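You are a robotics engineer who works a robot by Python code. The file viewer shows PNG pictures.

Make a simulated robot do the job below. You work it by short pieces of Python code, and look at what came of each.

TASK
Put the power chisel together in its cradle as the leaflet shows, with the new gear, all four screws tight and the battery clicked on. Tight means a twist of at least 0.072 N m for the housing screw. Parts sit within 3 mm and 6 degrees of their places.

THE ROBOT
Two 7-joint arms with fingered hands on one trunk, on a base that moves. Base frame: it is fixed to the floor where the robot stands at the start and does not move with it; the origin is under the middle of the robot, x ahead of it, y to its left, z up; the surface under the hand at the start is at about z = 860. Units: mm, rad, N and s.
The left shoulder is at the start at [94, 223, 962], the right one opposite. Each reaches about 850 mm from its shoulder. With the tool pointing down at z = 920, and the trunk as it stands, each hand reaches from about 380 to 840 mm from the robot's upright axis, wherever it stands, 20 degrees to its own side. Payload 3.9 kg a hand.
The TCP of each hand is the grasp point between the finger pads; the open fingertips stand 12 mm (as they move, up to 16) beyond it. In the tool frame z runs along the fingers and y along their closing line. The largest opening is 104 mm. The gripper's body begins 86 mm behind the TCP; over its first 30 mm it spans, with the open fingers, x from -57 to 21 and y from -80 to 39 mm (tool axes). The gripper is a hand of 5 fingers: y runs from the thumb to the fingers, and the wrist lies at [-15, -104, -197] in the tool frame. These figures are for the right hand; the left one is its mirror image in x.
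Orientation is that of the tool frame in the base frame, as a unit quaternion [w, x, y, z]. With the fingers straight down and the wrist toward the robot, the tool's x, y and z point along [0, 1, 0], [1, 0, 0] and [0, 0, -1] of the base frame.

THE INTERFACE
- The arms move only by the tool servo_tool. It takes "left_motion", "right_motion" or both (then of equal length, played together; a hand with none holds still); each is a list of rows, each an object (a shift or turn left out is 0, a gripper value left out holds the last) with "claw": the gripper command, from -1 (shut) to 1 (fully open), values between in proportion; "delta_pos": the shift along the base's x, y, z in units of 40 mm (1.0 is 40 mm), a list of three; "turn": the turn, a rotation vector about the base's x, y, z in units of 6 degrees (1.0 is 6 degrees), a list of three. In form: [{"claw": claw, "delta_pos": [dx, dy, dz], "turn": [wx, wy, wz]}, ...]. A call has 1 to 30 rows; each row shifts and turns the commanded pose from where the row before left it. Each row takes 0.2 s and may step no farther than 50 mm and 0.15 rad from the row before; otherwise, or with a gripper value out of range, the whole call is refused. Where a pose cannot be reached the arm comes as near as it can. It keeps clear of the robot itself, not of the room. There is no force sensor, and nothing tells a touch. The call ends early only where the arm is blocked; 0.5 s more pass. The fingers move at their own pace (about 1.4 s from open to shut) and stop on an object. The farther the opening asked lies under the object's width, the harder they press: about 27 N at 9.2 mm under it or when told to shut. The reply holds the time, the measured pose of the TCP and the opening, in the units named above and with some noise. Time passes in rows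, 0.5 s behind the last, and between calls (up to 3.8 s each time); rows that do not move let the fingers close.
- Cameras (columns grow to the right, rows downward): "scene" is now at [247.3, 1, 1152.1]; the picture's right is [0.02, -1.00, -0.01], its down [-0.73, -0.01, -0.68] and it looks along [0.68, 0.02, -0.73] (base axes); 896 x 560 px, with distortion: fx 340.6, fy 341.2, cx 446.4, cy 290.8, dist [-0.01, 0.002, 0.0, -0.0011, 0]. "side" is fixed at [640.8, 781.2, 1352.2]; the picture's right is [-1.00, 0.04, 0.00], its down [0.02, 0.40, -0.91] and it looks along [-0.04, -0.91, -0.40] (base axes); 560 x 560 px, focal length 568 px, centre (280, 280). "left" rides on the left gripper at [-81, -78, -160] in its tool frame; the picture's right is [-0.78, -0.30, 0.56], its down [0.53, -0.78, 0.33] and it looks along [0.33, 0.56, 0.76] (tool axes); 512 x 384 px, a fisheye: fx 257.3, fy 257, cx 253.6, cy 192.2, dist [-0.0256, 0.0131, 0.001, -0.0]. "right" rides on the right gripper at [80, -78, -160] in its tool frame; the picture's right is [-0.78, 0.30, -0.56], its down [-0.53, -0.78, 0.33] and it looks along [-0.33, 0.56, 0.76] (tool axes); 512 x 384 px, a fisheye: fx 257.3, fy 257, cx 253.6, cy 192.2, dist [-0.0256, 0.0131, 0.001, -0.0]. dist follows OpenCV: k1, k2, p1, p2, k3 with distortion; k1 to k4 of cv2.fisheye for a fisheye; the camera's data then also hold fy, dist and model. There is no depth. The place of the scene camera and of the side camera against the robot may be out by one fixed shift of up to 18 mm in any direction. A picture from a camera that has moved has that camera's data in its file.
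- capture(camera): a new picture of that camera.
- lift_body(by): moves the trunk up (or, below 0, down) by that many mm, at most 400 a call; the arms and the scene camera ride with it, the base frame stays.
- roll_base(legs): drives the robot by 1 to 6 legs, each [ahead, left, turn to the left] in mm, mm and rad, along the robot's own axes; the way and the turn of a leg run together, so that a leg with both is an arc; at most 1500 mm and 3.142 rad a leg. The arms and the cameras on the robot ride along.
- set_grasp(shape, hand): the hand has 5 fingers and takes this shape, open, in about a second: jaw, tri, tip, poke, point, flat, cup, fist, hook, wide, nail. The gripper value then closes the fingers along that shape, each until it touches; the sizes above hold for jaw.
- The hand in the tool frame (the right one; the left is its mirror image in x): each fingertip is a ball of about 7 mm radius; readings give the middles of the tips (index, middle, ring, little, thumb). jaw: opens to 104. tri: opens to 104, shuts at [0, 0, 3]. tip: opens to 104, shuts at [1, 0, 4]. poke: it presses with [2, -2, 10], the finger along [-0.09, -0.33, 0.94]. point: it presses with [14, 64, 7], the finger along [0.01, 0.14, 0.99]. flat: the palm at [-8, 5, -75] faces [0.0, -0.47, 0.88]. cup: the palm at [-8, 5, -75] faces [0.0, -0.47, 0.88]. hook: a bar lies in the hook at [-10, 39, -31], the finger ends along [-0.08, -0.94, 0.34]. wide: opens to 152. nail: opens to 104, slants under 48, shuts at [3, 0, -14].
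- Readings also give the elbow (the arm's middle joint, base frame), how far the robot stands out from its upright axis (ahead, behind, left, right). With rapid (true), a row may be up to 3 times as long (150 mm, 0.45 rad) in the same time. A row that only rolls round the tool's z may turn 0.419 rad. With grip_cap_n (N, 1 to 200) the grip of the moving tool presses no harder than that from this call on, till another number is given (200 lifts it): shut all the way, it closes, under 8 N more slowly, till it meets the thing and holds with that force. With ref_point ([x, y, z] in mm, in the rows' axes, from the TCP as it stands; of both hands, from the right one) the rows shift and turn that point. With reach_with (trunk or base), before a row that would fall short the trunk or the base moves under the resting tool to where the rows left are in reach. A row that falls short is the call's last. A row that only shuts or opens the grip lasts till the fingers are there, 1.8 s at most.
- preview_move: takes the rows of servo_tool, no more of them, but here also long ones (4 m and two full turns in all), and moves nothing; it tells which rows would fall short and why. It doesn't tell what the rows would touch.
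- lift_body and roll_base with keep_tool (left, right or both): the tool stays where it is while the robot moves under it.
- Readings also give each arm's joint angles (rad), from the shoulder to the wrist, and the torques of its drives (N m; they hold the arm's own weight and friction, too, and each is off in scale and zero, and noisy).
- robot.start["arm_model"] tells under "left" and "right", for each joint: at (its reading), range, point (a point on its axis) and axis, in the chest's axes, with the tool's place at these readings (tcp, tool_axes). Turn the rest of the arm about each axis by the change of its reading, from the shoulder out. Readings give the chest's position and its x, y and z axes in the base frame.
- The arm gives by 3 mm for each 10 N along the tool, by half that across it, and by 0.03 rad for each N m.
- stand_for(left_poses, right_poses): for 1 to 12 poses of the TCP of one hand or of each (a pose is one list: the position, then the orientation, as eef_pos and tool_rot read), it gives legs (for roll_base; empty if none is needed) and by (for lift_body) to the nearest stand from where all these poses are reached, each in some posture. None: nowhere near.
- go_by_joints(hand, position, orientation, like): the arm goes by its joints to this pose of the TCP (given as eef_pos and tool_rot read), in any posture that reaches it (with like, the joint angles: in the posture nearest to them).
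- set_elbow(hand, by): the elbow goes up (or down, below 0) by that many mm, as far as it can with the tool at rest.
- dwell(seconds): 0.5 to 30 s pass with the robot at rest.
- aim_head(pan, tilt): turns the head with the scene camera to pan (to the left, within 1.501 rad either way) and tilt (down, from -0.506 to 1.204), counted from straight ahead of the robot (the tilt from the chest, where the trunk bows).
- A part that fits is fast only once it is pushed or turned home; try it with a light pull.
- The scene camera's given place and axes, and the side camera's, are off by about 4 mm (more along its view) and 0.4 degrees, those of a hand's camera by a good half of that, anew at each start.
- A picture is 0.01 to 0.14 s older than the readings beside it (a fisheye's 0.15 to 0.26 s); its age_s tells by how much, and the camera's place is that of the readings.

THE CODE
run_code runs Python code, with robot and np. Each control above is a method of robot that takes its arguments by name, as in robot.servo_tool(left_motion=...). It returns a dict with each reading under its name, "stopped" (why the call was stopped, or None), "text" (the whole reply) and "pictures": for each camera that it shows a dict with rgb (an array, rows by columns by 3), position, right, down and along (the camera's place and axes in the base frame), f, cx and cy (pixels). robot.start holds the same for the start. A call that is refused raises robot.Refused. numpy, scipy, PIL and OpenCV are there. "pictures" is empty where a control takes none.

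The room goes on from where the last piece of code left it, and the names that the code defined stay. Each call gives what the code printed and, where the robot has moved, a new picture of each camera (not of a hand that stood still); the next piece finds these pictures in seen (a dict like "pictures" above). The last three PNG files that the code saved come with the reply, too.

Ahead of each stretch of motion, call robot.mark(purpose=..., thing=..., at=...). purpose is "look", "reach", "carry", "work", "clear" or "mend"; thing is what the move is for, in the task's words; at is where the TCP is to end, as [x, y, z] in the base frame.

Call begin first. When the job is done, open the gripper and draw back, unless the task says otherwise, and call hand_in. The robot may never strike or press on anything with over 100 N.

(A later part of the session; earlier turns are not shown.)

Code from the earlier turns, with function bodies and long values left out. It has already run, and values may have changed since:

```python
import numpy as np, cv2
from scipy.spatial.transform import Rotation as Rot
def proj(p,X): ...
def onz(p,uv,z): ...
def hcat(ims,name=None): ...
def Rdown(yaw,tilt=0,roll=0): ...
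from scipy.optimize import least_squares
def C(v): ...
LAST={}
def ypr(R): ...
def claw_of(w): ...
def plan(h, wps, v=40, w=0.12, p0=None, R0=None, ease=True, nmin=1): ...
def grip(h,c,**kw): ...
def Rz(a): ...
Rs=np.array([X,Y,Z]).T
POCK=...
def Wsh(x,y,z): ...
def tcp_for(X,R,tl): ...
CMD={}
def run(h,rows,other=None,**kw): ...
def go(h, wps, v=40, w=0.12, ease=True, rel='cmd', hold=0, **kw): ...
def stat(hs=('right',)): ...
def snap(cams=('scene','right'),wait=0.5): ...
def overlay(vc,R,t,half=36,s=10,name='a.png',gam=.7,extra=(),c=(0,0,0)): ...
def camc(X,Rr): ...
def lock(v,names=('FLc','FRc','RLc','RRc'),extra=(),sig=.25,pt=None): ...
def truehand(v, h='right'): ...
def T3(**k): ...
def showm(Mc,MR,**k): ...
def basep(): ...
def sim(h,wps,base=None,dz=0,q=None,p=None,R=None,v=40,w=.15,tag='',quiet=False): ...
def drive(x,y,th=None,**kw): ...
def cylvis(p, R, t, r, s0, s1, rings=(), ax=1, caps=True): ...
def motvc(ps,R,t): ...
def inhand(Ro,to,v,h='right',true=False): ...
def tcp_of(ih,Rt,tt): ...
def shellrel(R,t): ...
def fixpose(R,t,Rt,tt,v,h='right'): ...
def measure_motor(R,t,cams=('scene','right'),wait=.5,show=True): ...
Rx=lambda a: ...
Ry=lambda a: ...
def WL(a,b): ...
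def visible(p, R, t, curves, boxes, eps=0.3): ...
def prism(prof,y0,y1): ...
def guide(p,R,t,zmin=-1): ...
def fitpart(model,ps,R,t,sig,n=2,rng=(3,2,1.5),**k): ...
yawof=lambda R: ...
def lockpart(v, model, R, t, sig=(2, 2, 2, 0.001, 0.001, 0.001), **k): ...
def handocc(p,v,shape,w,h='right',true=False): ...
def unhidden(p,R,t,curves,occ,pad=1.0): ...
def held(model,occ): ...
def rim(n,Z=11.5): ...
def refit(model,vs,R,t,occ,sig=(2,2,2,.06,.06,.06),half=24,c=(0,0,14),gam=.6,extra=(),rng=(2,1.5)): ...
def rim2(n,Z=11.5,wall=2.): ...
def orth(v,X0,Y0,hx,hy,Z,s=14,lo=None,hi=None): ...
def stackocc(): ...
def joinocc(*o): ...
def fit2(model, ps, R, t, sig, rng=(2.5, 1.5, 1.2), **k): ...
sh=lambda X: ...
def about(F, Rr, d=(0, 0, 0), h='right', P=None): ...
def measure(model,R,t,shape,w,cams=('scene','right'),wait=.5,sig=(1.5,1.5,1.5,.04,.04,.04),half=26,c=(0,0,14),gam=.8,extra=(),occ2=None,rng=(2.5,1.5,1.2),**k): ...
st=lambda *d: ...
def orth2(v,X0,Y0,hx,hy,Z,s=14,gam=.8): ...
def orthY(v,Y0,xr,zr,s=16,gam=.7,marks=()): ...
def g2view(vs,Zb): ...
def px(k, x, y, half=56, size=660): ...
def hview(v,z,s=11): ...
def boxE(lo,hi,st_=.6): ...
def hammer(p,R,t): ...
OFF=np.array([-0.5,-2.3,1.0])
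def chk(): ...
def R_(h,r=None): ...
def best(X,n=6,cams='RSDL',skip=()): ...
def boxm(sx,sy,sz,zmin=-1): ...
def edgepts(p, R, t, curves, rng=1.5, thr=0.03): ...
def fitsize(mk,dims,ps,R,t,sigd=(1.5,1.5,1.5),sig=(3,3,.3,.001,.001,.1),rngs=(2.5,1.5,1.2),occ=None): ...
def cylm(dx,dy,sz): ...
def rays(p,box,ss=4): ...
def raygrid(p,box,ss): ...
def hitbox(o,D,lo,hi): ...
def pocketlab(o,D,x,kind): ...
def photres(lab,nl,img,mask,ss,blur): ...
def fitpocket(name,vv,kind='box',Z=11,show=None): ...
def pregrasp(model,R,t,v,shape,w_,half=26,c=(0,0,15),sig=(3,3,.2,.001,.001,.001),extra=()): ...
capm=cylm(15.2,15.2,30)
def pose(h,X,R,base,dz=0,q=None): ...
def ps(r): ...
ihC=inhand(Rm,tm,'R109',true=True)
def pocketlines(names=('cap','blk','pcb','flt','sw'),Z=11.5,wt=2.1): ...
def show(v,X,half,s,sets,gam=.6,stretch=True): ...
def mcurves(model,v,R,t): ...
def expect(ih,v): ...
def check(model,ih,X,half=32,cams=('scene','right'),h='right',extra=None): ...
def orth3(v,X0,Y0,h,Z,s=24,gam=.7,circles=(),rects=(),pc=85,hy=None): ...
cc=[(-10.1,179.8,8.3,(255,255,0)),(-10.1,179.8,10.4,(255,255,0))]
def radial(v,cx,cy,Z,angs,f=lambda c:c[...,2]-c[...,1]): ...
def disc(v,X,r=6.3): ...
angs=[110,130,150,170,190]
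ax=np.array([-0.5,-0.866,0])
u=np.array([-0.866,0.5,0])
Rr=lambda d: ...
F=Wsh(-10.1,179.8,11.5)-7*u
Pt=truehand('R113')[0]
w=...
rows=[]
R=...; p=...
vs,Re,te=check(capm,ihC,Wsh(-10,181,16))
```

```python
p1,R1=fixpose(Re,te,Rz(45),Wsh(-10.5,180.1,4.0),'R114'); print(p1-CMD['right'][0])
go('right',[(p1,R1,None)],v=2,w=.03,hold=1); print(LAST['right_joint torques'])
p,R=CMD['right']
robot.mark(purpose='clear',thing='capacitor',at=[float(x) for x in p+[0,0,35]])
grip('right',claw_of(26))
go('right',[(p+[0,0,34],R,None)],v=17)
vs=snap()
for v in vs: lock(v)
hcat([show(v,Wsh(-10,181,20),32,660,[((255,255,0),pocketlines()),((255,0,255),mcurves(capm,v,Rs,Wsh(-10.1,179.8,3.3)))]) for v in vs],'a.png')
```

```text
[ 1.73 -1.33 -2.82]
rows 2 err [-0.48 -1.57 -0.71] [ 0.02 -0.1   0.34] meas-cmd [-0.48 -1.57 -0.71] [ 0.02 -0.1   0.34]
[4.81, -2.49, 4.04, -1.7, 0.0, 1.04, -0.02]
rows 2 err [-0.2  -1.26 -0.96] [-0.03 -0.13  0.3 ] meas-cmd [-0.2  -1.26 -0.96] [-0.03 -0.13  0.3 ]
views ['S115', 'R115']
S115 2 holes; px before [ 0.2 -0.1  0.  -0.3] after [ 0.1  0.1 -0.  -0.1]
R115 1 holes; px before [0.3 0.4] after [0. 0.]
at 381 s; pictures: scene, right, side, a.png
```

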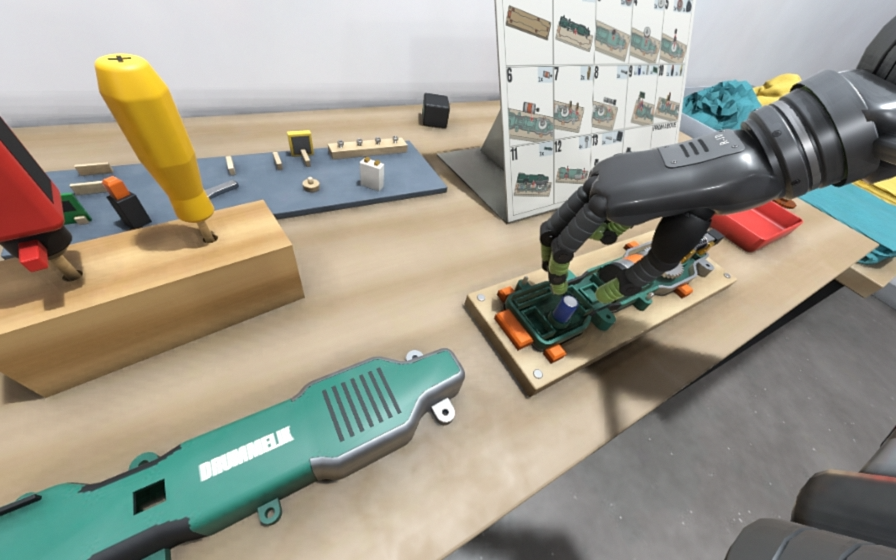

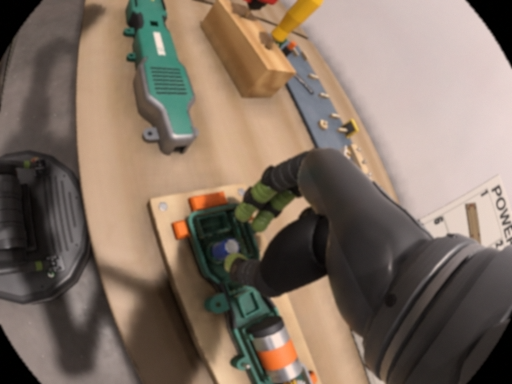

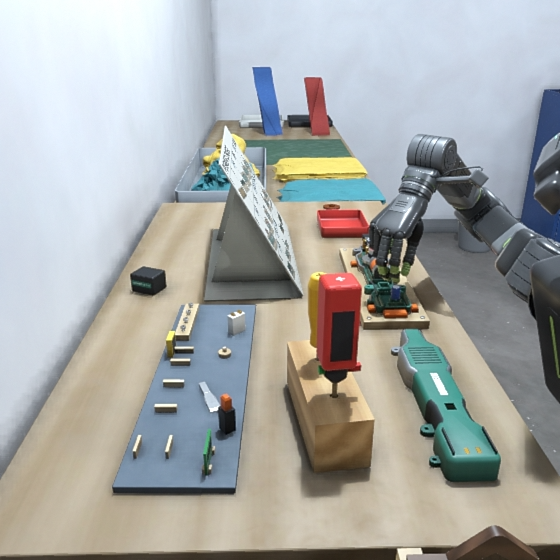

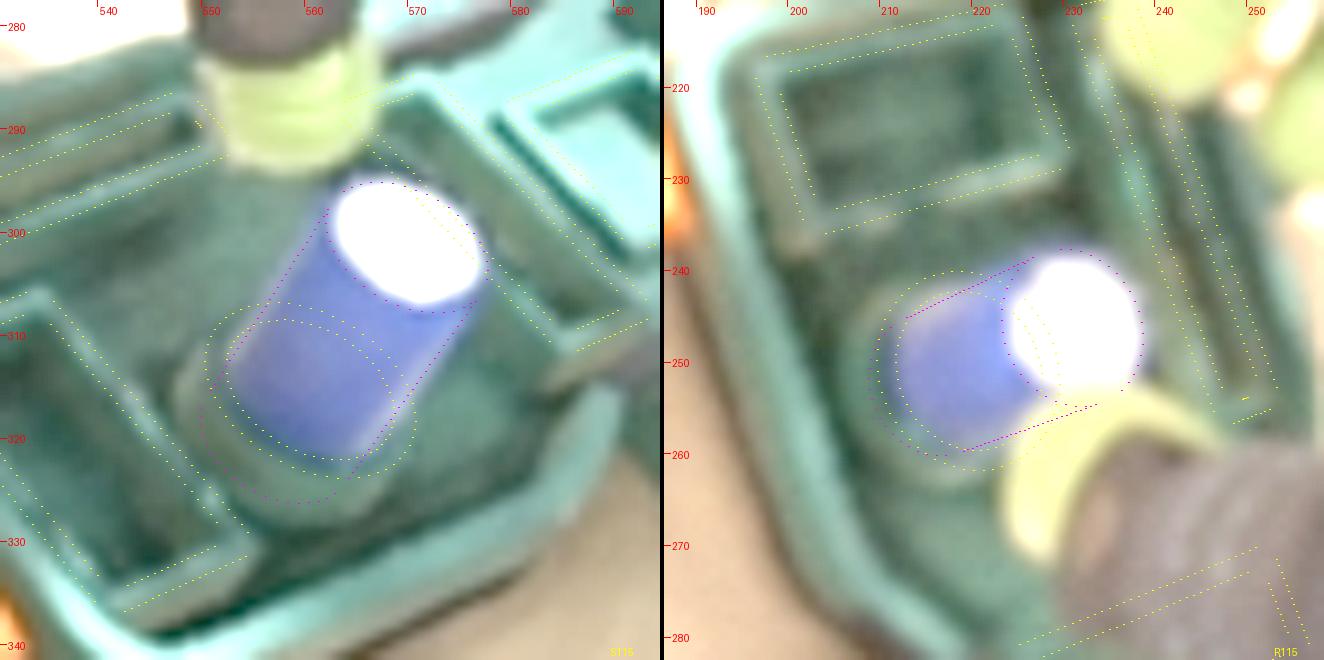

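```python
blkm=boxm(27.5,14,35)
Rg=Rdown(-46.7); pg=tcp_for(np.array([684.4,-60.0,899.3]),Rg,np.array([2.5,0,3.5]))-OFF
p,R=CMD['right']
w=[(np.array([450,-135,955.]),Rdown(30),None),(np.array([600,-80,958.]),Rdown(-28),None),(pg+[-10,-2,42],Rg,None),(pg+[0,0,26],Rg,claw_of(34))]
sim('right',w+[(pg,Rg,None)]); 
r=robot.preview_move(right_motion=plan('right',w+[(pg,Rg,None)],32,.14)); print(r['text'][:300])
```

```text
rows 12 ikerr 0.000 margin (0.11, 6, 10) {} q [ 2.19  0.58 -1.6   1.6   1.2  -1.85  1.7 ] elbow [ 429. -239. 1051.]
every row is in reach
right fingertips at the last pose, as now bent (base frame): [[704.0, -69.0, 899.0], [691.0, -81.0, 899.0], [661.0, -72.0, 959.0], [652.0, -79.0, 965.0], [670.0, -44.0, 900.0]]
at 381 s; pictures: scene, side
```

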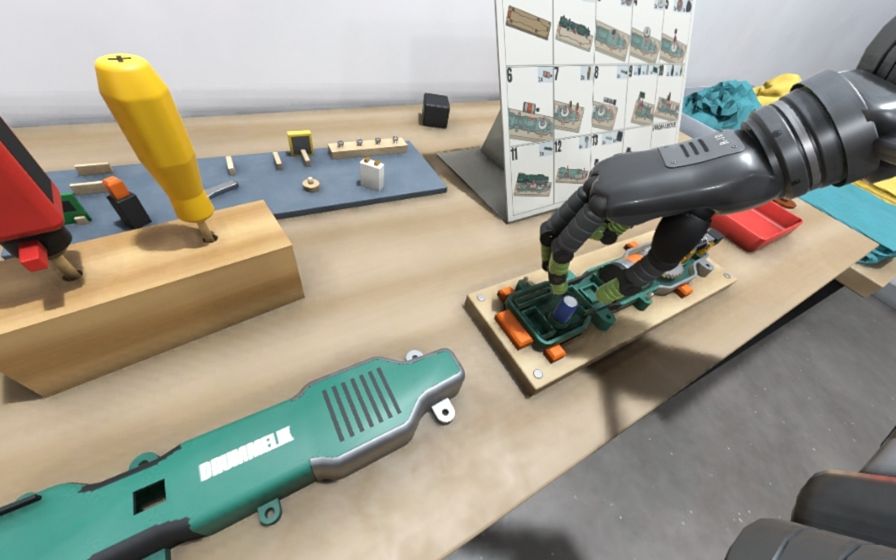

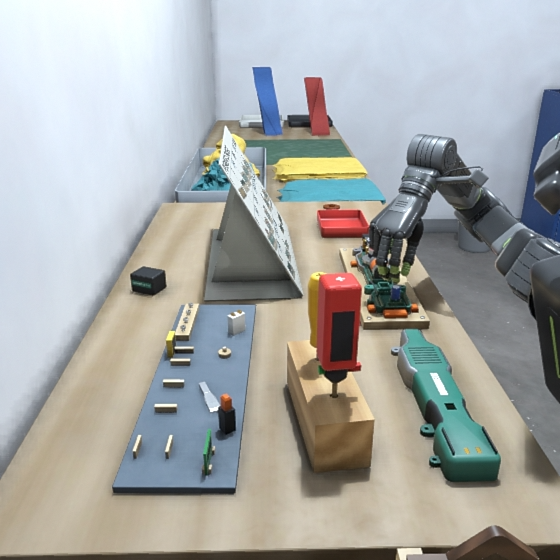

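```python
robot.mark(purpose='reach',thing='white contact block',at=[float(x) for x in pg])
go('right',w,v=32,w=.14)
vs=snap(('scene','right','side')); stat()
Ra,ta=pregrasp(blkm,Rz(43.3),np.array([684.4,-60,869.4]),vs[1],'tri',34,sig=(3,3,.2,.001,.001,.03),extra=[vs[0],vs[2]],c=(0,0,20),half=30)
print(LAST['right_fingertips'])
```

```text
rows 14 err [-0.16 -2.06 -1.15] [-0.32  0.22  0.21] meas-cmd [-0.16 -2.06 -1.15] [-0.32  0.22  0.21]
views ['S116', 'R116', 'D116']
right t 384.9 [682.77 -62.1  927.98] ypr [-46.37  -0.08  -0.33] open 33.6 q [ 2.33  0.57 -1.71  1.57  1.31 -1.8   1.69] m-c [-0.31 -2.69  0.18]
edgefit n 153 med 0.5 d [-1.76 -0.89  0.03] [ 0.05 -0.   -2.13] sd [0.12 0.14 0.2 ] [0.13 0.06 0.52]
edgefit n 151 med 0.43 d [-0.01  0.02 -0.  ] [ 0.02 -0.   -0.23] sd [0.12 0.13 0.2 ] [0.07 0.06 0.49]
seen at [683.71 -61.84 869.42] shift [-0.69 -1.84  0.02] yaw [ 0.1  0.  40.9] in tool [ 1.2   0.38 58.56]
[[7.9, 23.6, 3.6], [-8.5, 24.4, 3.6], [-25.2, -6.8, -56.2], [-36.6, -8.0, -60.9], [-0.3, -24.9, 3.1]]
at 385 s; pictures: scene, right, side, a.png
```

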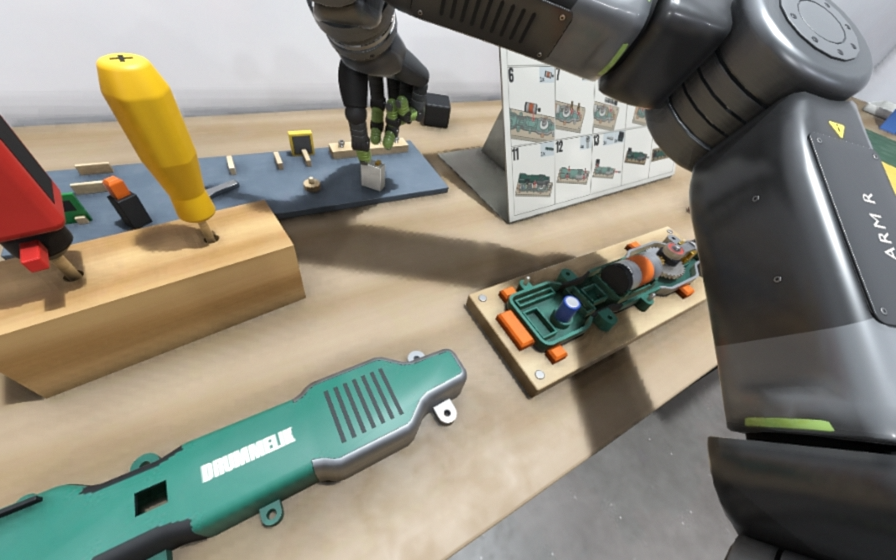

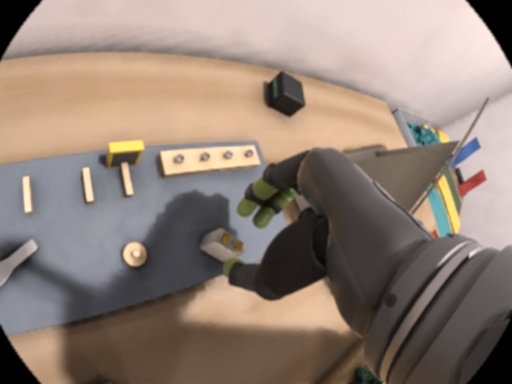

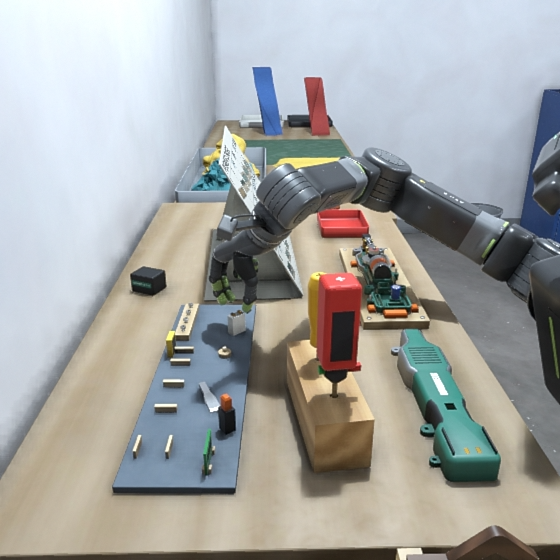

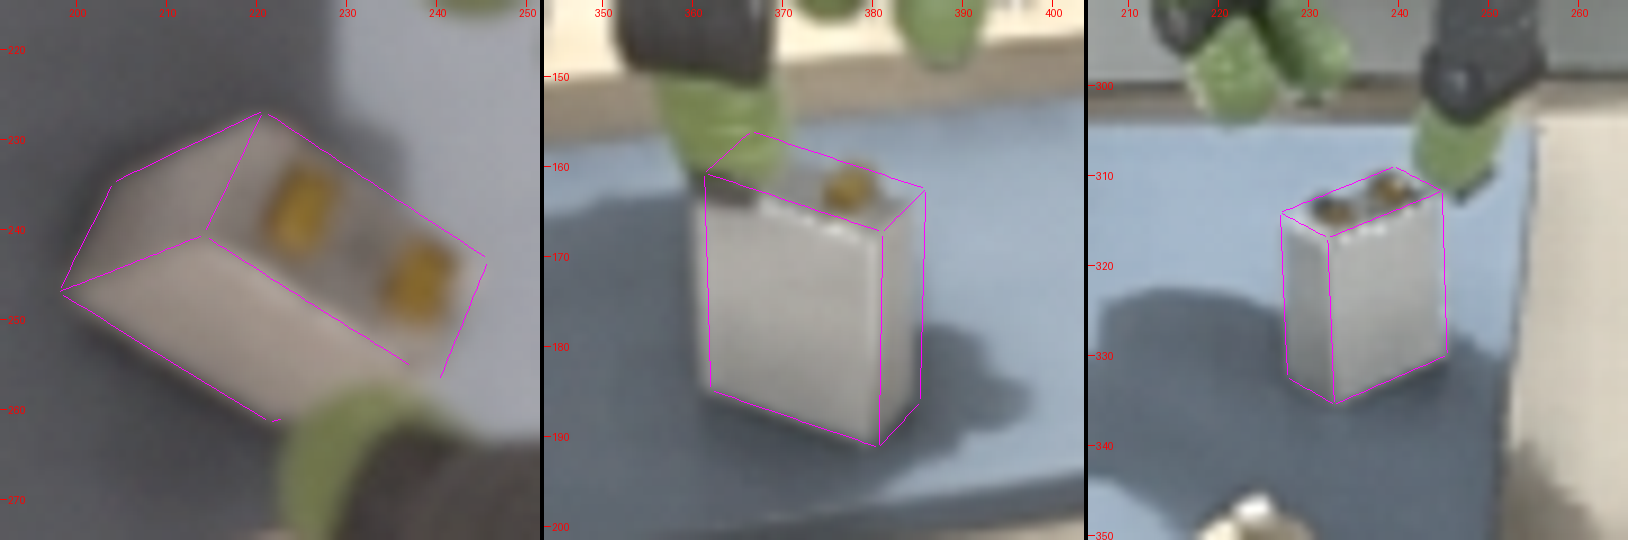

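```python
p,R=CMD['right']; d=R@np.array([-0.7,1.2,0]); R2=Rz(-1)@R
go('right',[(p+d+[0,0,-9],R2,None),(p+d+[0,0,-26.3],R2,claw_of(26))],v=13)
grip('right',-1,grip_cap_n=14)
stat(); print(LAST['right_fingertips'])
robot.mark(purpose='carry',thing='white contact block',at=[float(x) for x in Wsh(-4,207,40)])
p,R=CMD['right']
go('right',[(p+[-4,0,40],R,None)],v=18)
vs=snap(('scene','right','side'))
stat(); print(LAST['right_fingertips'])
occ=handocc(None,vs[1],'tri',10)
Ra,ta=Rz(42),np.array([683.9-4,-61.2,869.4+40])
for j in range(2): Ra,ta,vc=fit2(held(blkm,occ),[C(v) for v in vs],Ra,ta,(2,2,2,.1,.1,.1))
print(ta,np.degrees(Rot.from_matrix(Rz(-42)@Ra).as_rotvec())); ihB=inhand(Ra,ta,vs[1]); print(ihB[1])
overlay(vc,Ra,ta,half=32,s=9,c=(0,0,18),gam=.7)
```

```text
rows 3 err [ 1.59 -2.19  0.06] [ 0.02 -0.02  0.34] meas-cmd [ 1.59 -2.19  0.06] [ 0.02 -0.02  0.34]
right t 387.8 [685.12 -62.97 901.38] ypr [-47.36   0.01   0.01] open 8.5 q [ 2.29  0.58 -1.72  1.6   1.28 -1.78  1.74] m-c [ 1.72 -2.21 -0.12]
[[8.5, 11.2, 4.1], [-8.4, 10.7, 5.0], [-24.6, -6.5, -58.0], [-36.2, -7.2, -63.9], [1.2, -12.0, 3.2]]
rows 3 err [ 1.8  -1.84 -0.17] [ 0.03 -0.01  0.3 ] meas-cmd [ 1.8  -1.84 -0.17] [ 0.03 -0.01  0.3 ]
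views ['S117', 'R117', 'D117']
right t 389.5 [681.34 -62.71 941.13] ypr [-47.41  -0.     0.06] open 8.1 q [ 2.35  0.57 -1.7   1.56  1.32 -1.82  1.69] m-c [ 1.95 -1.94 -0.37]
[[8.5, 11.2, 4.1], [-8.4, 10.7, 5.0], [-25.7, -5.1, -66.2], [-37.6, -5.2, -70.6], [0.6, -12.1, 2.4]]
edgefit n 268 med 0.34 d [ 1.9  -0.32  1.33] [ 1.35 -0.87 -2.29] sd [0.18 0.16 0.17] [0.41 0.42 0.66]
edgefit n 295 med 0.5 d [ 0.1  -0.24 -0.39] [0.61 1.17 1.62] sd [0.18 0.15 0.18] [0.42 0.37 0.68]
[681.76 -60.27 910.33] [ 1.97  0.26 -0.65]
[ 1.92 -1.51 30.79]
at 389 s; pictures: scene, right, side, a.png
```

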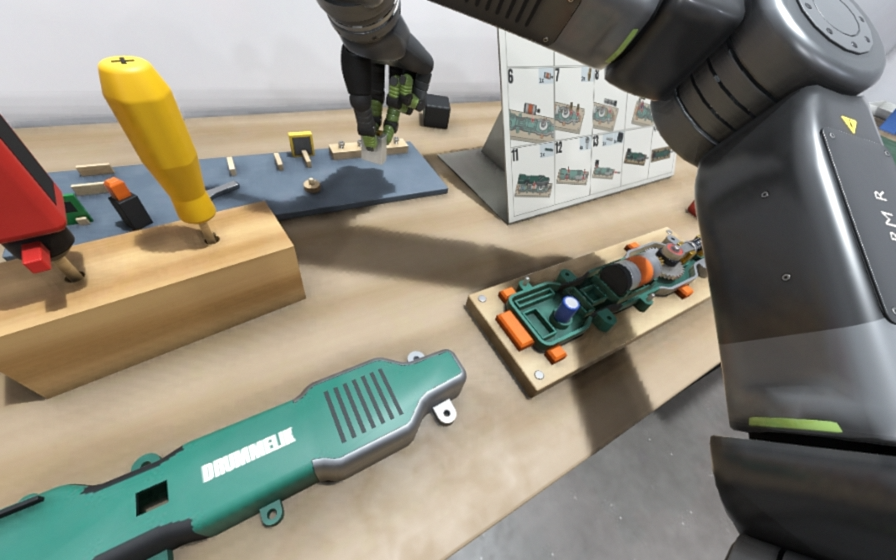

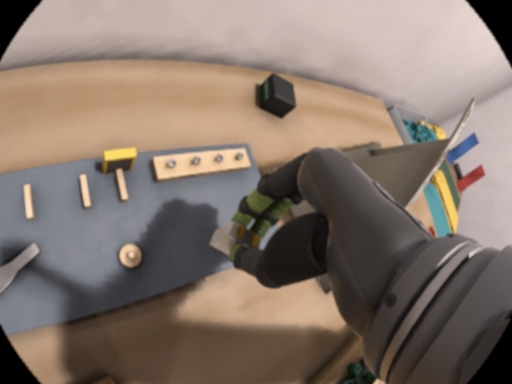

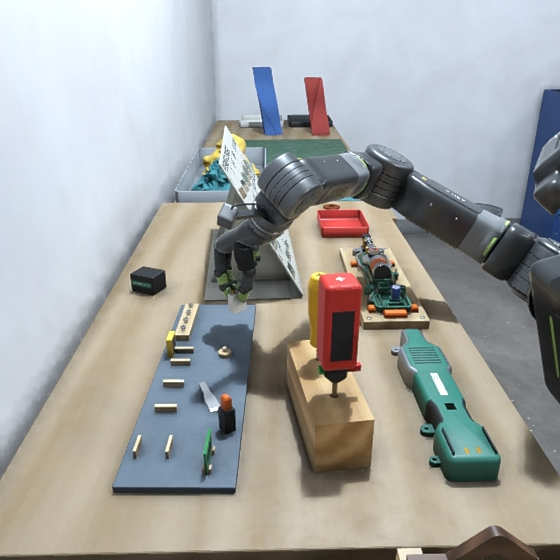

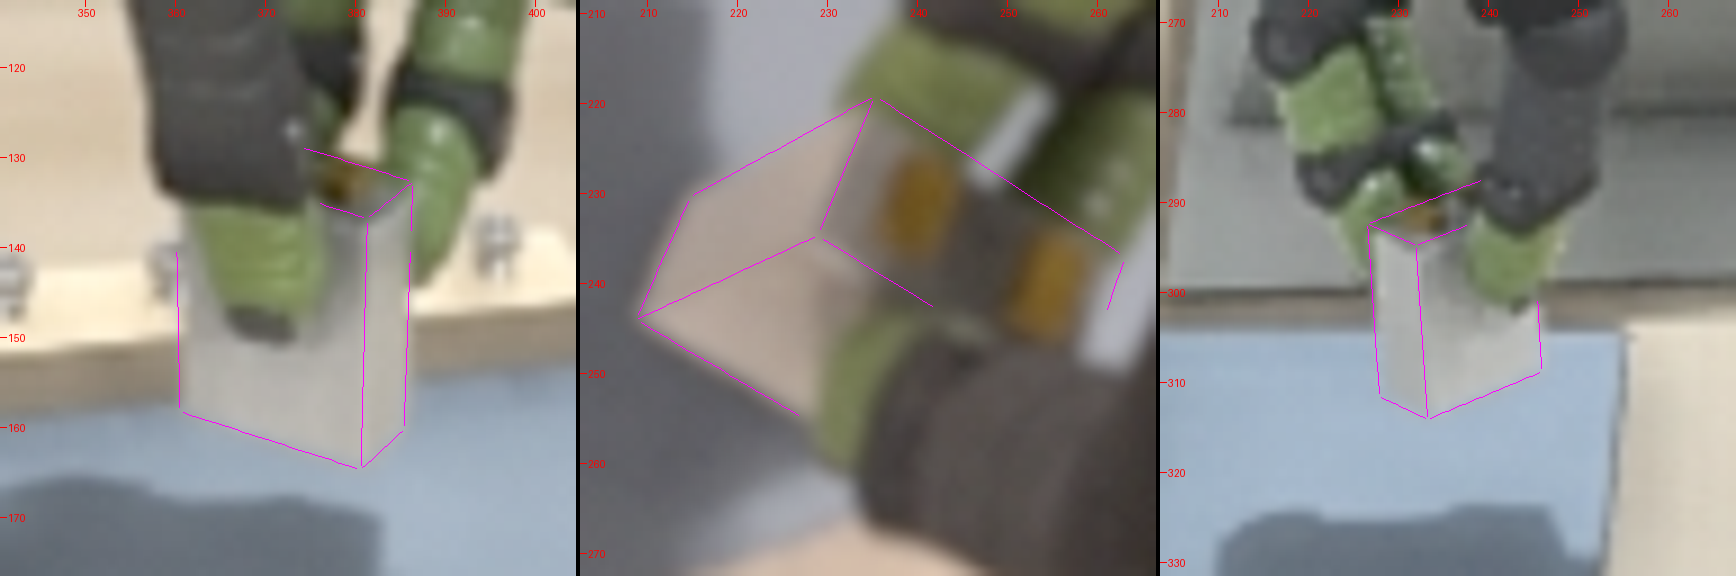

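```python
ihB=(ihB[0]@Rz(180),ihB[1])
def cornerpose(name,half,rx,ry,sg,gap,Z,yaw=0):
    # part pose whose low corner (signs sg) stands gap inside the pocket's corner, at height Z
    X,Y,sx,sy=POCK[name]; R=Rs@Rz(yaw)@Rx(rx)@Ry(ry); gap=np.ones(2)*gap
    c=Wsh(X+sg[0]*(sx/2-gap[0]),Y+sg[1]*(sy/2-gap[1]),Z); return R,c-R@np.array([sg[0]*half[0],sg[1]*half[1],0])
Rtg,ttg=cornerpose('blk',(13.9,7),-6,4,(1,1),1.5,15.0)
pt,Rt=tcp_of(ihB,Rtg,ttg); print(sh(pt),ypr(Rt))
w=[(np.array([600,-78,962.]),Rdown(-8),None),(np.array([470,-100,962.]),Rdown(62),None),(pt-OFF+[12,1,22],Rt,None),(pt-OFF,Rt,None)]
sim('right',w)
r=robot.preview_move(right_motion=plan('right',w,30,.14)); print(r['text'][:200])
assert r['text'].startswith('every')
go('right',w,v=30,w=.14)
vs,Rm,tm=measure(blkm,ihB,None,'tri',10,half=30,c=(0,0,14),sig=(2,2,2,.04,.04,.04))
hcat([show(v,tm+[0,0,12],32,660,[((255,255,0),pocketlines()),((255,0,255),mcurves(blkm,v,Rm,tm))]) for v in vs],'a.png')
```

```text
[ -2.75 209.53  47.08] [90.02  3.94  4.4 ]
 rows 17 ikerr 0.000 margin (0.23, 6, 0) {} q [ 2.23  1.37 -1.37  2.12  2.37 -1.58 -0.61] elbow [ 238. -390.  997.]
every row is in reach
right fingertips at the last pose, as now bent (base frame): [[394.0, -96.0, 920.0], [412.0, -96.0, 919.0], [434.0, -108.0, 988.0], [446.0, -108.0, 991.0], [403.0, -119.0, 922.0]
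rows 20 err [ 0.53 -2.74  1.31] [0.05 0.05 0.44] meas-cmd [ 0.53 -2.74  1.31] [0.05 0.05 0.44]
views ['S118', 'R118']
S118 3 holes; px before [ 0.  -0.2  0.1 -0.   0.2 -0.1] after [-0.1 -0.1  0.1  0.1  0.1 -0. ]
R118 2 holes; px before [-1.2 -0.6 -0.7  0.2] after [-0.1 -0.2  0.1  0.2]
expected shell xyz [ -6.83 204.7   18.04] rot xyz deg [-5.97  4.07  0.1 ]
edgefit n 180 med 0.52 d [ 0.44  1.21 -2.35] [ 1.48 -0.94  0.24] sd [0.1  0.17 0.22] [0.35 0.28 0.55]
shell xyz [ -6.56 205.66  15.55] rot xyz deg [-4.48  3.14  0.34]
hand [ -2.59 208.39  48.41] true-cmd [-0.36 -3.44  2.34] open 8.1 torques [9.21, -1.49, 5.04, -1.22, 0.48, 0.67, 0.02]
at 394 s; pictures: scene, right, side, a.png
```

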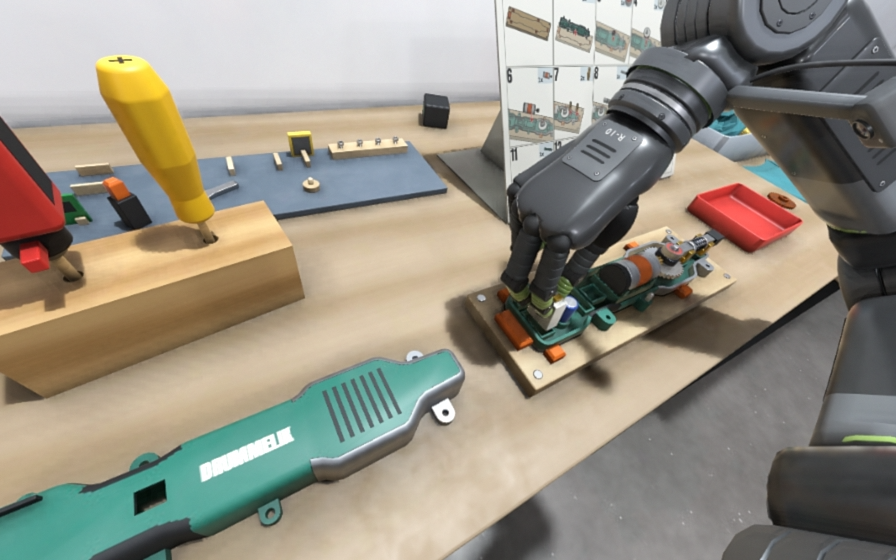

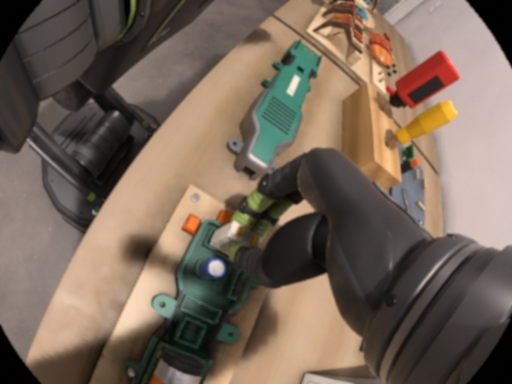

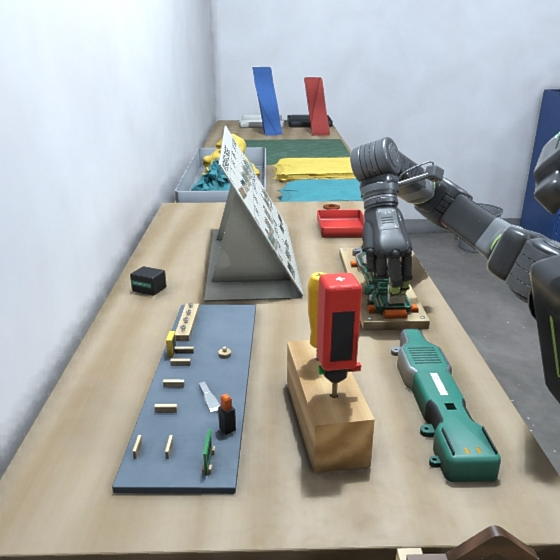

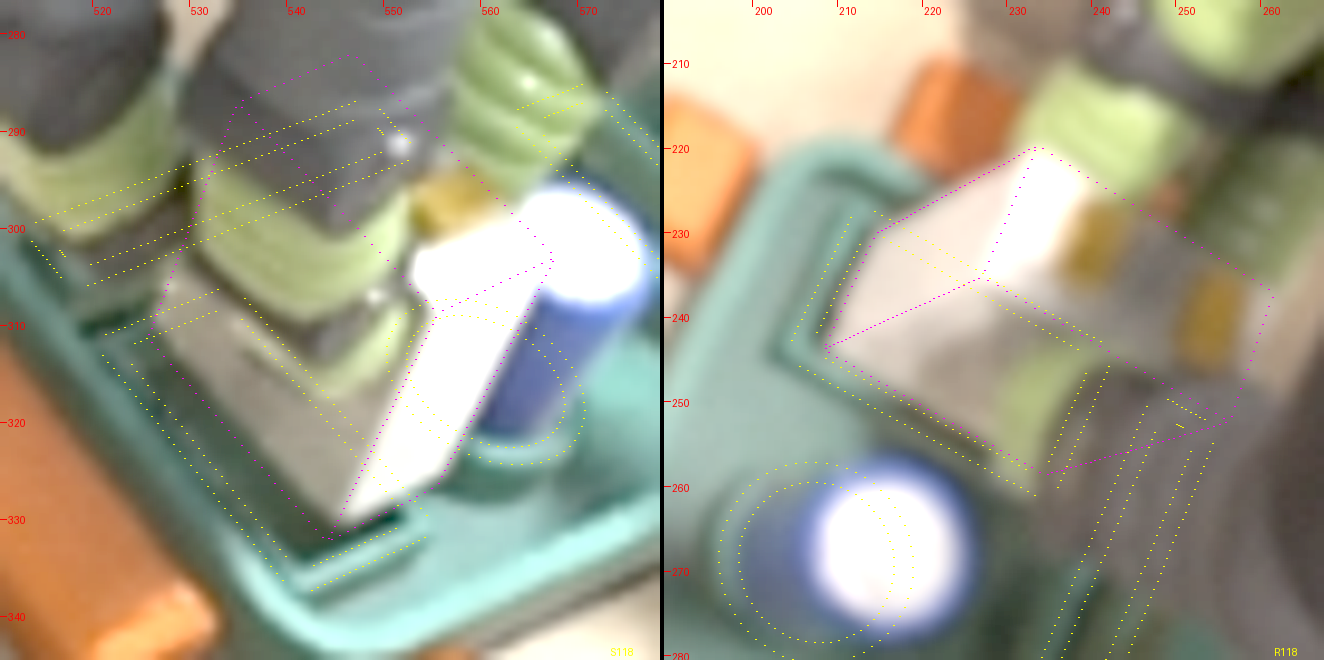

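```python
def lfit(edges,R,t,sig=(2,2,2,.04,.04,.04),rngs=(2.0,1.3,1.0),shrink=0.):
    # edges: (view, a, b, inner point or None, polarity): chosen model edges; polarity +1: the part is brighter than what lies beyond
    R0,t0=R.copy(),t.copy(); x=np.zeros(6); sg=np.array(sig)
    un=lambda x:(Rot.from_rotvec(x[3:]*sg[3:]).as_matrix()@R0,t0+x[:3]*sg[:3])
    for rg in rngs:
        R,t=un(x); obs=[]
        for v,a,b,inn,pol in edges:
            p=C(v); a=np.array(a,float); b=np.array(b,float); L=np.linalg.norm(b-a); n_=max(1,int(L/4)); im=p['rgb'].astype(np.float32)
            for i in range(n_):
                S=a+(b-a)*((i+np.linspace(0,1,7))/n_)[:,None]; uv=proj(p,t+S@R.T); tg=uv[-1]-uv[0]; ln=np.linalg.norm(tg); tg/=ln; n=np.array([-tg[1],tg[0]])
                if np.dot(proj(p,t+R@np.array(inn,float))-uv[3],n)<0: n=-n
                ss=np.arange(-rg-.5,rg+.51,.05); q=uv[:,None,:]+n*ss[None,:,None]; c=cv2.remap(im,q[...,0].astype(np.float32),q[...,1].astype(np.float32),cv2.INTER_CUBIC).mean(0)
                d=c[20:]-c[:-20]; g=np.linalg.norm(d,axis=1) if pol is None else (d@np.array(pol,float) if np.ndim(pol) else pol*d.mean(1))
                k=g.argmax()
                if 0<k<len(g)-1 and g[k]>3:
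                    m=g>.6*g[k]; lab=np.cumsum(np.r_[0,np.abs(np.diff(m.astype(int)))]); m=lab==lab[k]; s_=(ss[10:-10][m]*(g[m]-.6*g[k])).sum()/(g[m]-.6*g[k]).sum()
                    obs.append((p,S[3],n,uv[3]+n*s_,np.sqrt(min(ln,4)/4),v))
        def f(x):
            R,t=un(x); return np.r_[[w_*np.dot(proj(p,t+R@U)-q,n)/.25 for p,U,n,q,w_,_ in obs],x]
        s=least_squares(f,x,loss='soft_l1'); x=s.x
    R,t=un(x); cov=np.linalg.inv(s.jac.T@s.jac); print('lfit n',len(obs),'res px',(f(x)[:-6]*.25).round(1),'sd',(np.sqrt(np.diag(cov))*sg*[1,1,1,57,57,57]).round(2)); shellrel(R,t); return R,t
a,b,h_=13.75,7,35; I=(0,0,10)
def blkedges(S,Rv):
    return [(S,(-12,b,0),(12,b,0),I,1),(S,(-a,-6,0),(-a,6,0),I,1),(S,(-a,-b,2),(-a,-b,30),I,1),(S,(-a,b,2),(-a,b,30),(-a,0,10),1),(S,(a,b,1),(a,b,6),I,1),
        (Rv,(-a,-6,0),(-a,6,0),I,1),(Rv,(-12,-b,0),(2,-b,0),I,1),(Rv,(-a,b,2),(-a,b,14),I,None),(Rv,(-a,-5,h_),(-a,5,h_),(0,0,h_),1),(Rv,(a,0,h_),(a,6,h_),I,-1)]
Re,te=expect(ihB,'R118')
Rm,tm=lfit(blkedges('S118','R118'),Re,te+[0,.5,-1])
hcat([show(v,tm+[0,0,12],30,660,[((255,255,0),pocketlines()),((255,0,255),mcurves(blkm,v,Rm,tm))],stretch=False,gam=.8) for v in vs],'a.png')
```

```text
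lfit n 35 res px [-0.4 -0.2 -0.1  0.1 -0.   0.1 -0.1 -0.  -0.  -0.2 -0.1 -0.  -0.1 -0.1 -0.   0.   0.2 -0.  -0.   0.   0.1  0.  -0.1  0.4  0.5  0.5  0.4 -0.4  0.   0.3  0.1
 -0.  -0.2  0.   0.3] sd [0.12 0.15 0.21 0.88 0.32 0.55]
shell xyz [ -6.24 205.08  17.3 ] rot xyz deg [-8.74  1.63  0.91]
at 394 s; pictures: a.png
```

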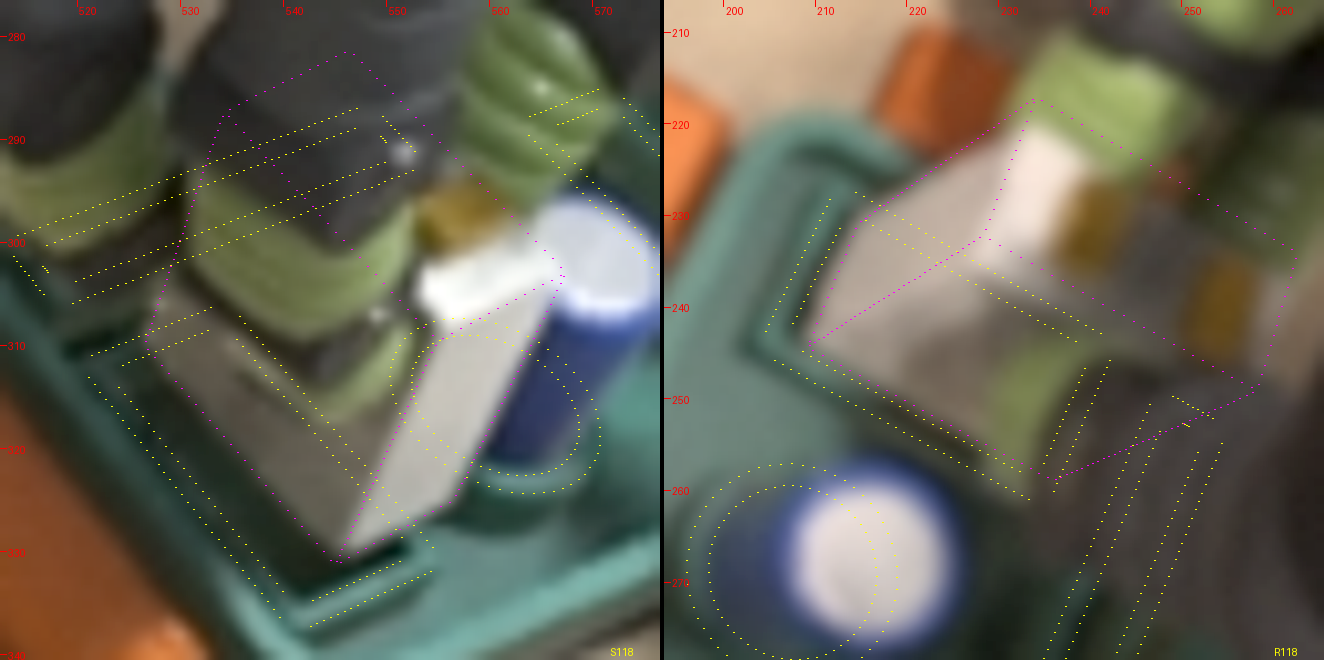

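```python
a,b,h_=13.6,6.7,34.7
def blkedges(S,Rv):
    return [(S,(-12,b,0),(12,b,0),I,1),(S,(-a,-6,0),(-a,6,0),I,1),(S,(-a,-b,2),(-a,-b,30),I,1),(S,(-a,b,2),(-a,b,30),(-a,0,10),1),(S,(a,b,1),(a,b,6),I,1),
        (Rv,(-a,-6,0),(-a,6,0),I,1),(Rv,(-12,-b,0),(2,-b,0),I,1),(Rv,(-a,b,2),(-a,b,30),I,(-.3,-.3,1.3)),(Rv,(-a,-5,h_),(-a,5,h_),(0,0,h_),1),(Rv,(a,0,h_),(a,6,h_),I,-1),(Rv,(-12,b,h_),(12,b,h_),(0,0,h_),(0,-1,1))]
Rm,tm=lfit(blkedges('S118','R118'),Re,te+[0,.5,-1],sig=(2,2,2,.015,.015,.015))
hcat([show(v,tm+[0,0,12],30,660,[((255,255,0),pocketlines()),((255,0,255),mcurves(blkm,v,Rm,tm))],stretch=False,gam=.8) for v in vs],'a.png')
print('corners',[sh(tm+Rm@[i*13.9,j*7,0]).round(1) for i in(1,-1) for j in(1,-1)])
```

```text
lfit n 42 res px [-0.5 -0.3 -0.2  0.  -0.   0.1 -0.5 -0.2 -0.2 -0.1 -0.1  0.  -0.  -0.1 -0.1 -0.   0.2 -0.  -0.   0.1  0.1  0.1  0.1  0.7  0.3  0.4  0.3 -0.2  0.1  0.3  0.2
  0.2  0.1  0.2  0.1  0.  -0.1  0.1  0.4 -0.1  0.  -0.1] sd [0.12 0.15 0.17 0.41 0.33 0.45]
shell xyz [ -6.52 205.14  16.67] rot xyz deg [-6.32  2.5  -0.32]
corners [array([  7.4, 212. ,  15.3]), array([  7.3, 198.1,  16.8]), array([-20.4, 212.2,  16.5]), array([-20.4, 198.3,  18. ])]
at 394 s; pictures: a.png
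```

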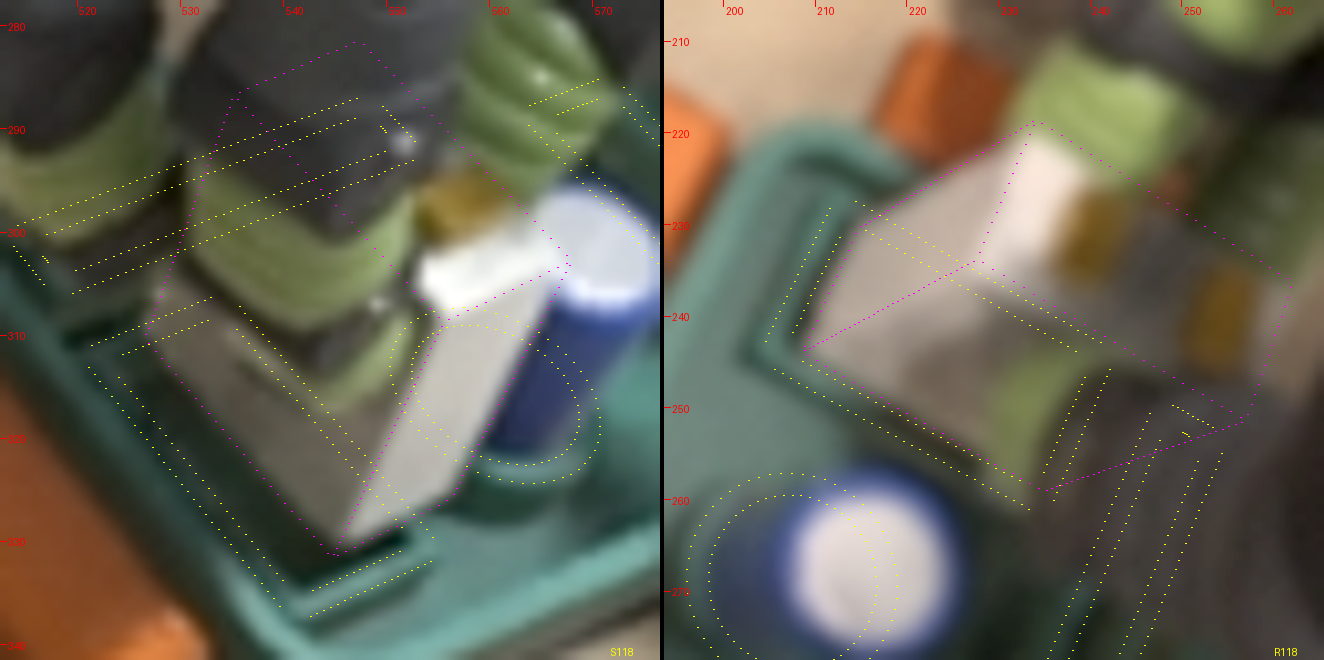

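```python
def seq(poses,R,t,v,h='right',step=1.3,astep=1.3,hold=1,**kw):
    rows=[]; p,Rc0=CMD[h]
    for Rt_,tt_ in poses:
        q,Rq=fixpose(R,t,Rt_,tt_,v,h); rv=np.degrees(Rot.from_matrix(Rq@Rc0.T).as_rotvec()); n=int(max(1,np.ceil(np.linalg.norm(q-p)/step),np.ceil(np.linalg.norm(rv)/astep)))
        rows+=[{'delta_pos':[float(x) for x in (q-p)/40/n],'turn':[float(x) for x in rv/6/n]} for i in range(n)]; p,Rc0=q,Rq
    print('rows',len(rows)); return run(h,rows+[st(0,0,0)]*hold,**kw)
hb=(13.9,7)
ihB=inhand(Rm,tm,'R118',true=True)
seq([cornerpose('blk',hb,-6,3.3,(1,1),1.4,12.5),cornerpose('blk',hb,-6,3.3,(1,1),1.4,10.4),cornerpose('blk',hb,-6,3.3,(1,1),-0.4,10.1),cornerpose('blk',hb,-5,2.6,(1,1),-0.25,7.4)],Rm,tm,'R118')
vs,Re,te=check(blkm,ihB,Wsh(-6,207,20))
```

```text
rows 10
views ['S119', 'R119']
S119 3 holes; px before [ 0.2 -0.2  0.2 -0.   0.2 -0.1] after [-0.  -0.1  0.1  0.1  0.  -0. ]
R119 1 holes; px before [0.1 1.3] after [0. 0.]
expected shell xyz [ -4.12 208.13   7.97] rot xyz deg [-5.04  2.39 -0.11]
hand [ -0.26 210.69  39.78] true-cmd [ 0.65 -2.84  1.68] open 6.8 torques [6.9, -1.84, 3.28, 0.26, 0.54, 0.39, -0.04]
at 397 s; pictures: scene, right, side, a.png
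```

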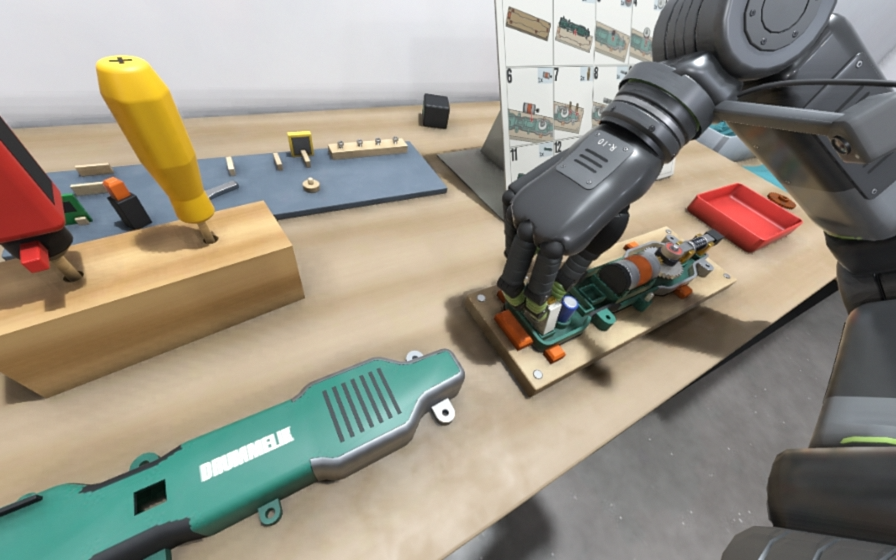

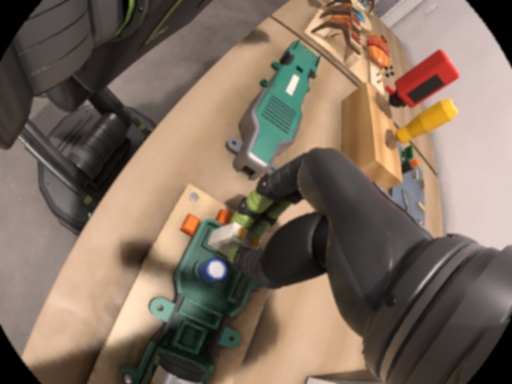

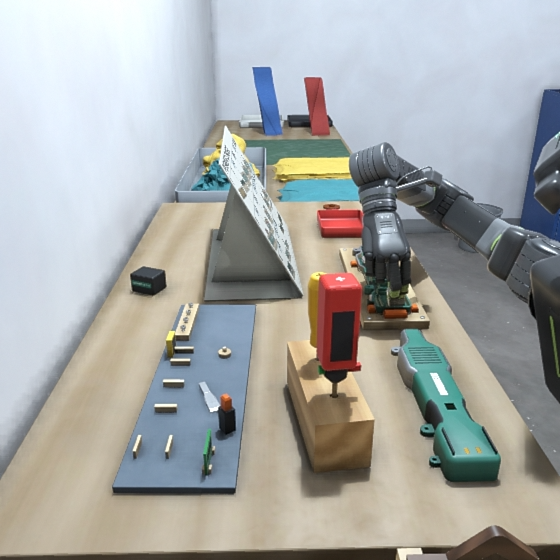

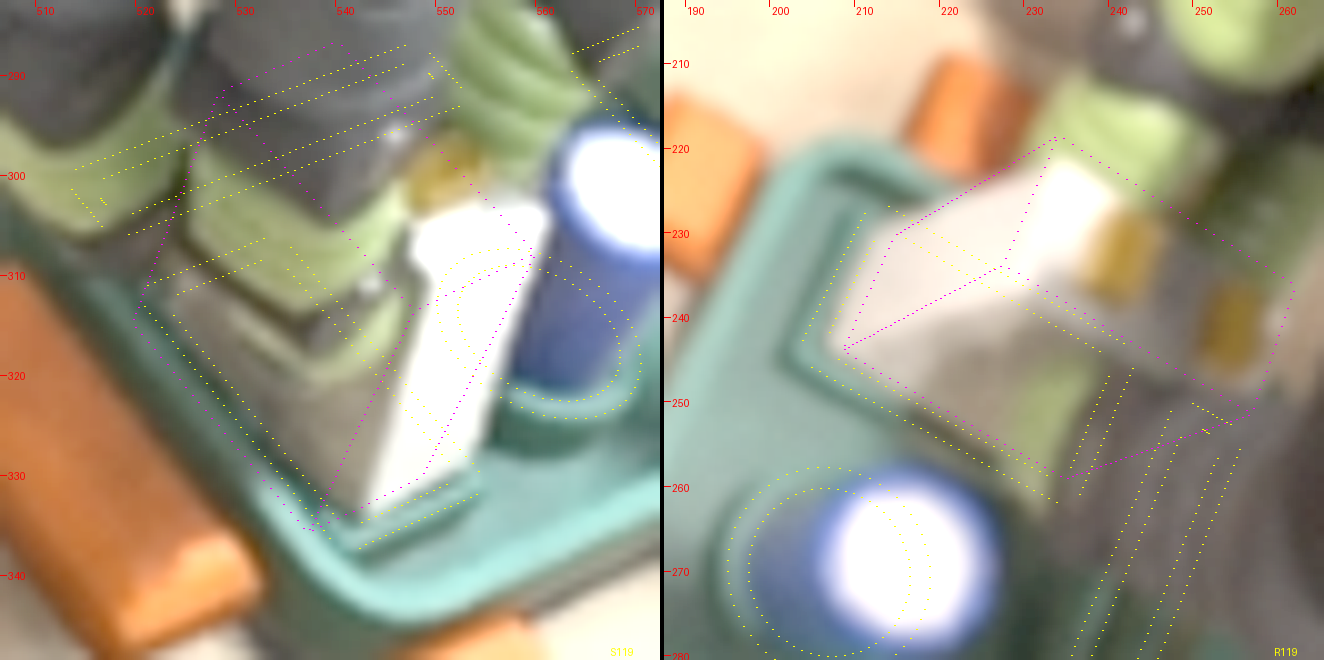

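```python
def blkedges2(S,Rv):
    return [(S,(-a,-b,5),(-a,-b,30),I,1),(S,(-a,b,5),(-a,b,30),(-a,0,10),1),(S,(a,b,4),(a,b,7),I,1),(S,(-a,-5,h_),(-a,5,h_),(0,0,h_),1),
        (Rv,(-a,b,4),(-a,b,30),I,(-.3,-.3,1.3)),(Rv,(-a,-5,h_),(-a,5,h_),(0,0,h_),1),(Rv,(a,0,h_),(a,6,h_),I,-1),(Rv,(-12,b,h_),(12,b,h_),(0,0,h_),(0,-1,1))]
Rm,tm=lfit(blkedges2('S119','R119')+[('S119',(-a,-6,0),(-a,6,0),I,1),('R119',(-a,-6,0),(-a,6,0),I,1)],Rs@Rx(-5)@Ry(6),Wsh(-6.5,207,11),sig=(2,2,2,.04,.06,.02),rngs=(2.5,1.5,1))
hcat([show(v,tm+[0,0,12],30,660,[((255,255,0),pocketlines()),((255,0,255),mcurves(blkm,v,Rm,tm))],stretch=False,gam=.8) for v in vs],'a.png')
print('corners',[sh(tm+Rm@[i*13.9,j*7,0]).round(1) for i in(1,-1) for j in(1,-1)])
hcat([orth3(v,-6,207,20,11.5,s=16,hy=13,rects=[POCK['blk']+((255,255,0),)],pc=97) for v in vs],'b.png')
```

```text
lfit n 30 res px [ 0.4  0.2  0.1 -0.1 -0.1 -0.1 -0.2 -0.1 -0.1  0.1  0.2  0.2  0.4 -0.1 -0.3  0.3  0.1  0.   0.  -0.1 -0.1  0.6  0.5 -0.2  0.1 -0.6 -0.6 -0.1  0.2  0.1] sd [0.13 0.32 0.27 0.76 0.35 0.75]
shell xyz [ -6.91 206.49   9.47] rot xyz deg [-5.55  7.94  1.64]
corners [array([  6.6, 213.8,   6.9]), array([  7.1, 199.8,   8.2]), array([-20.9, 213.2,  10.7]), array([-20.4, 199.2,  12.1])]
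at 397 s; pictures: a.png, b.png
```

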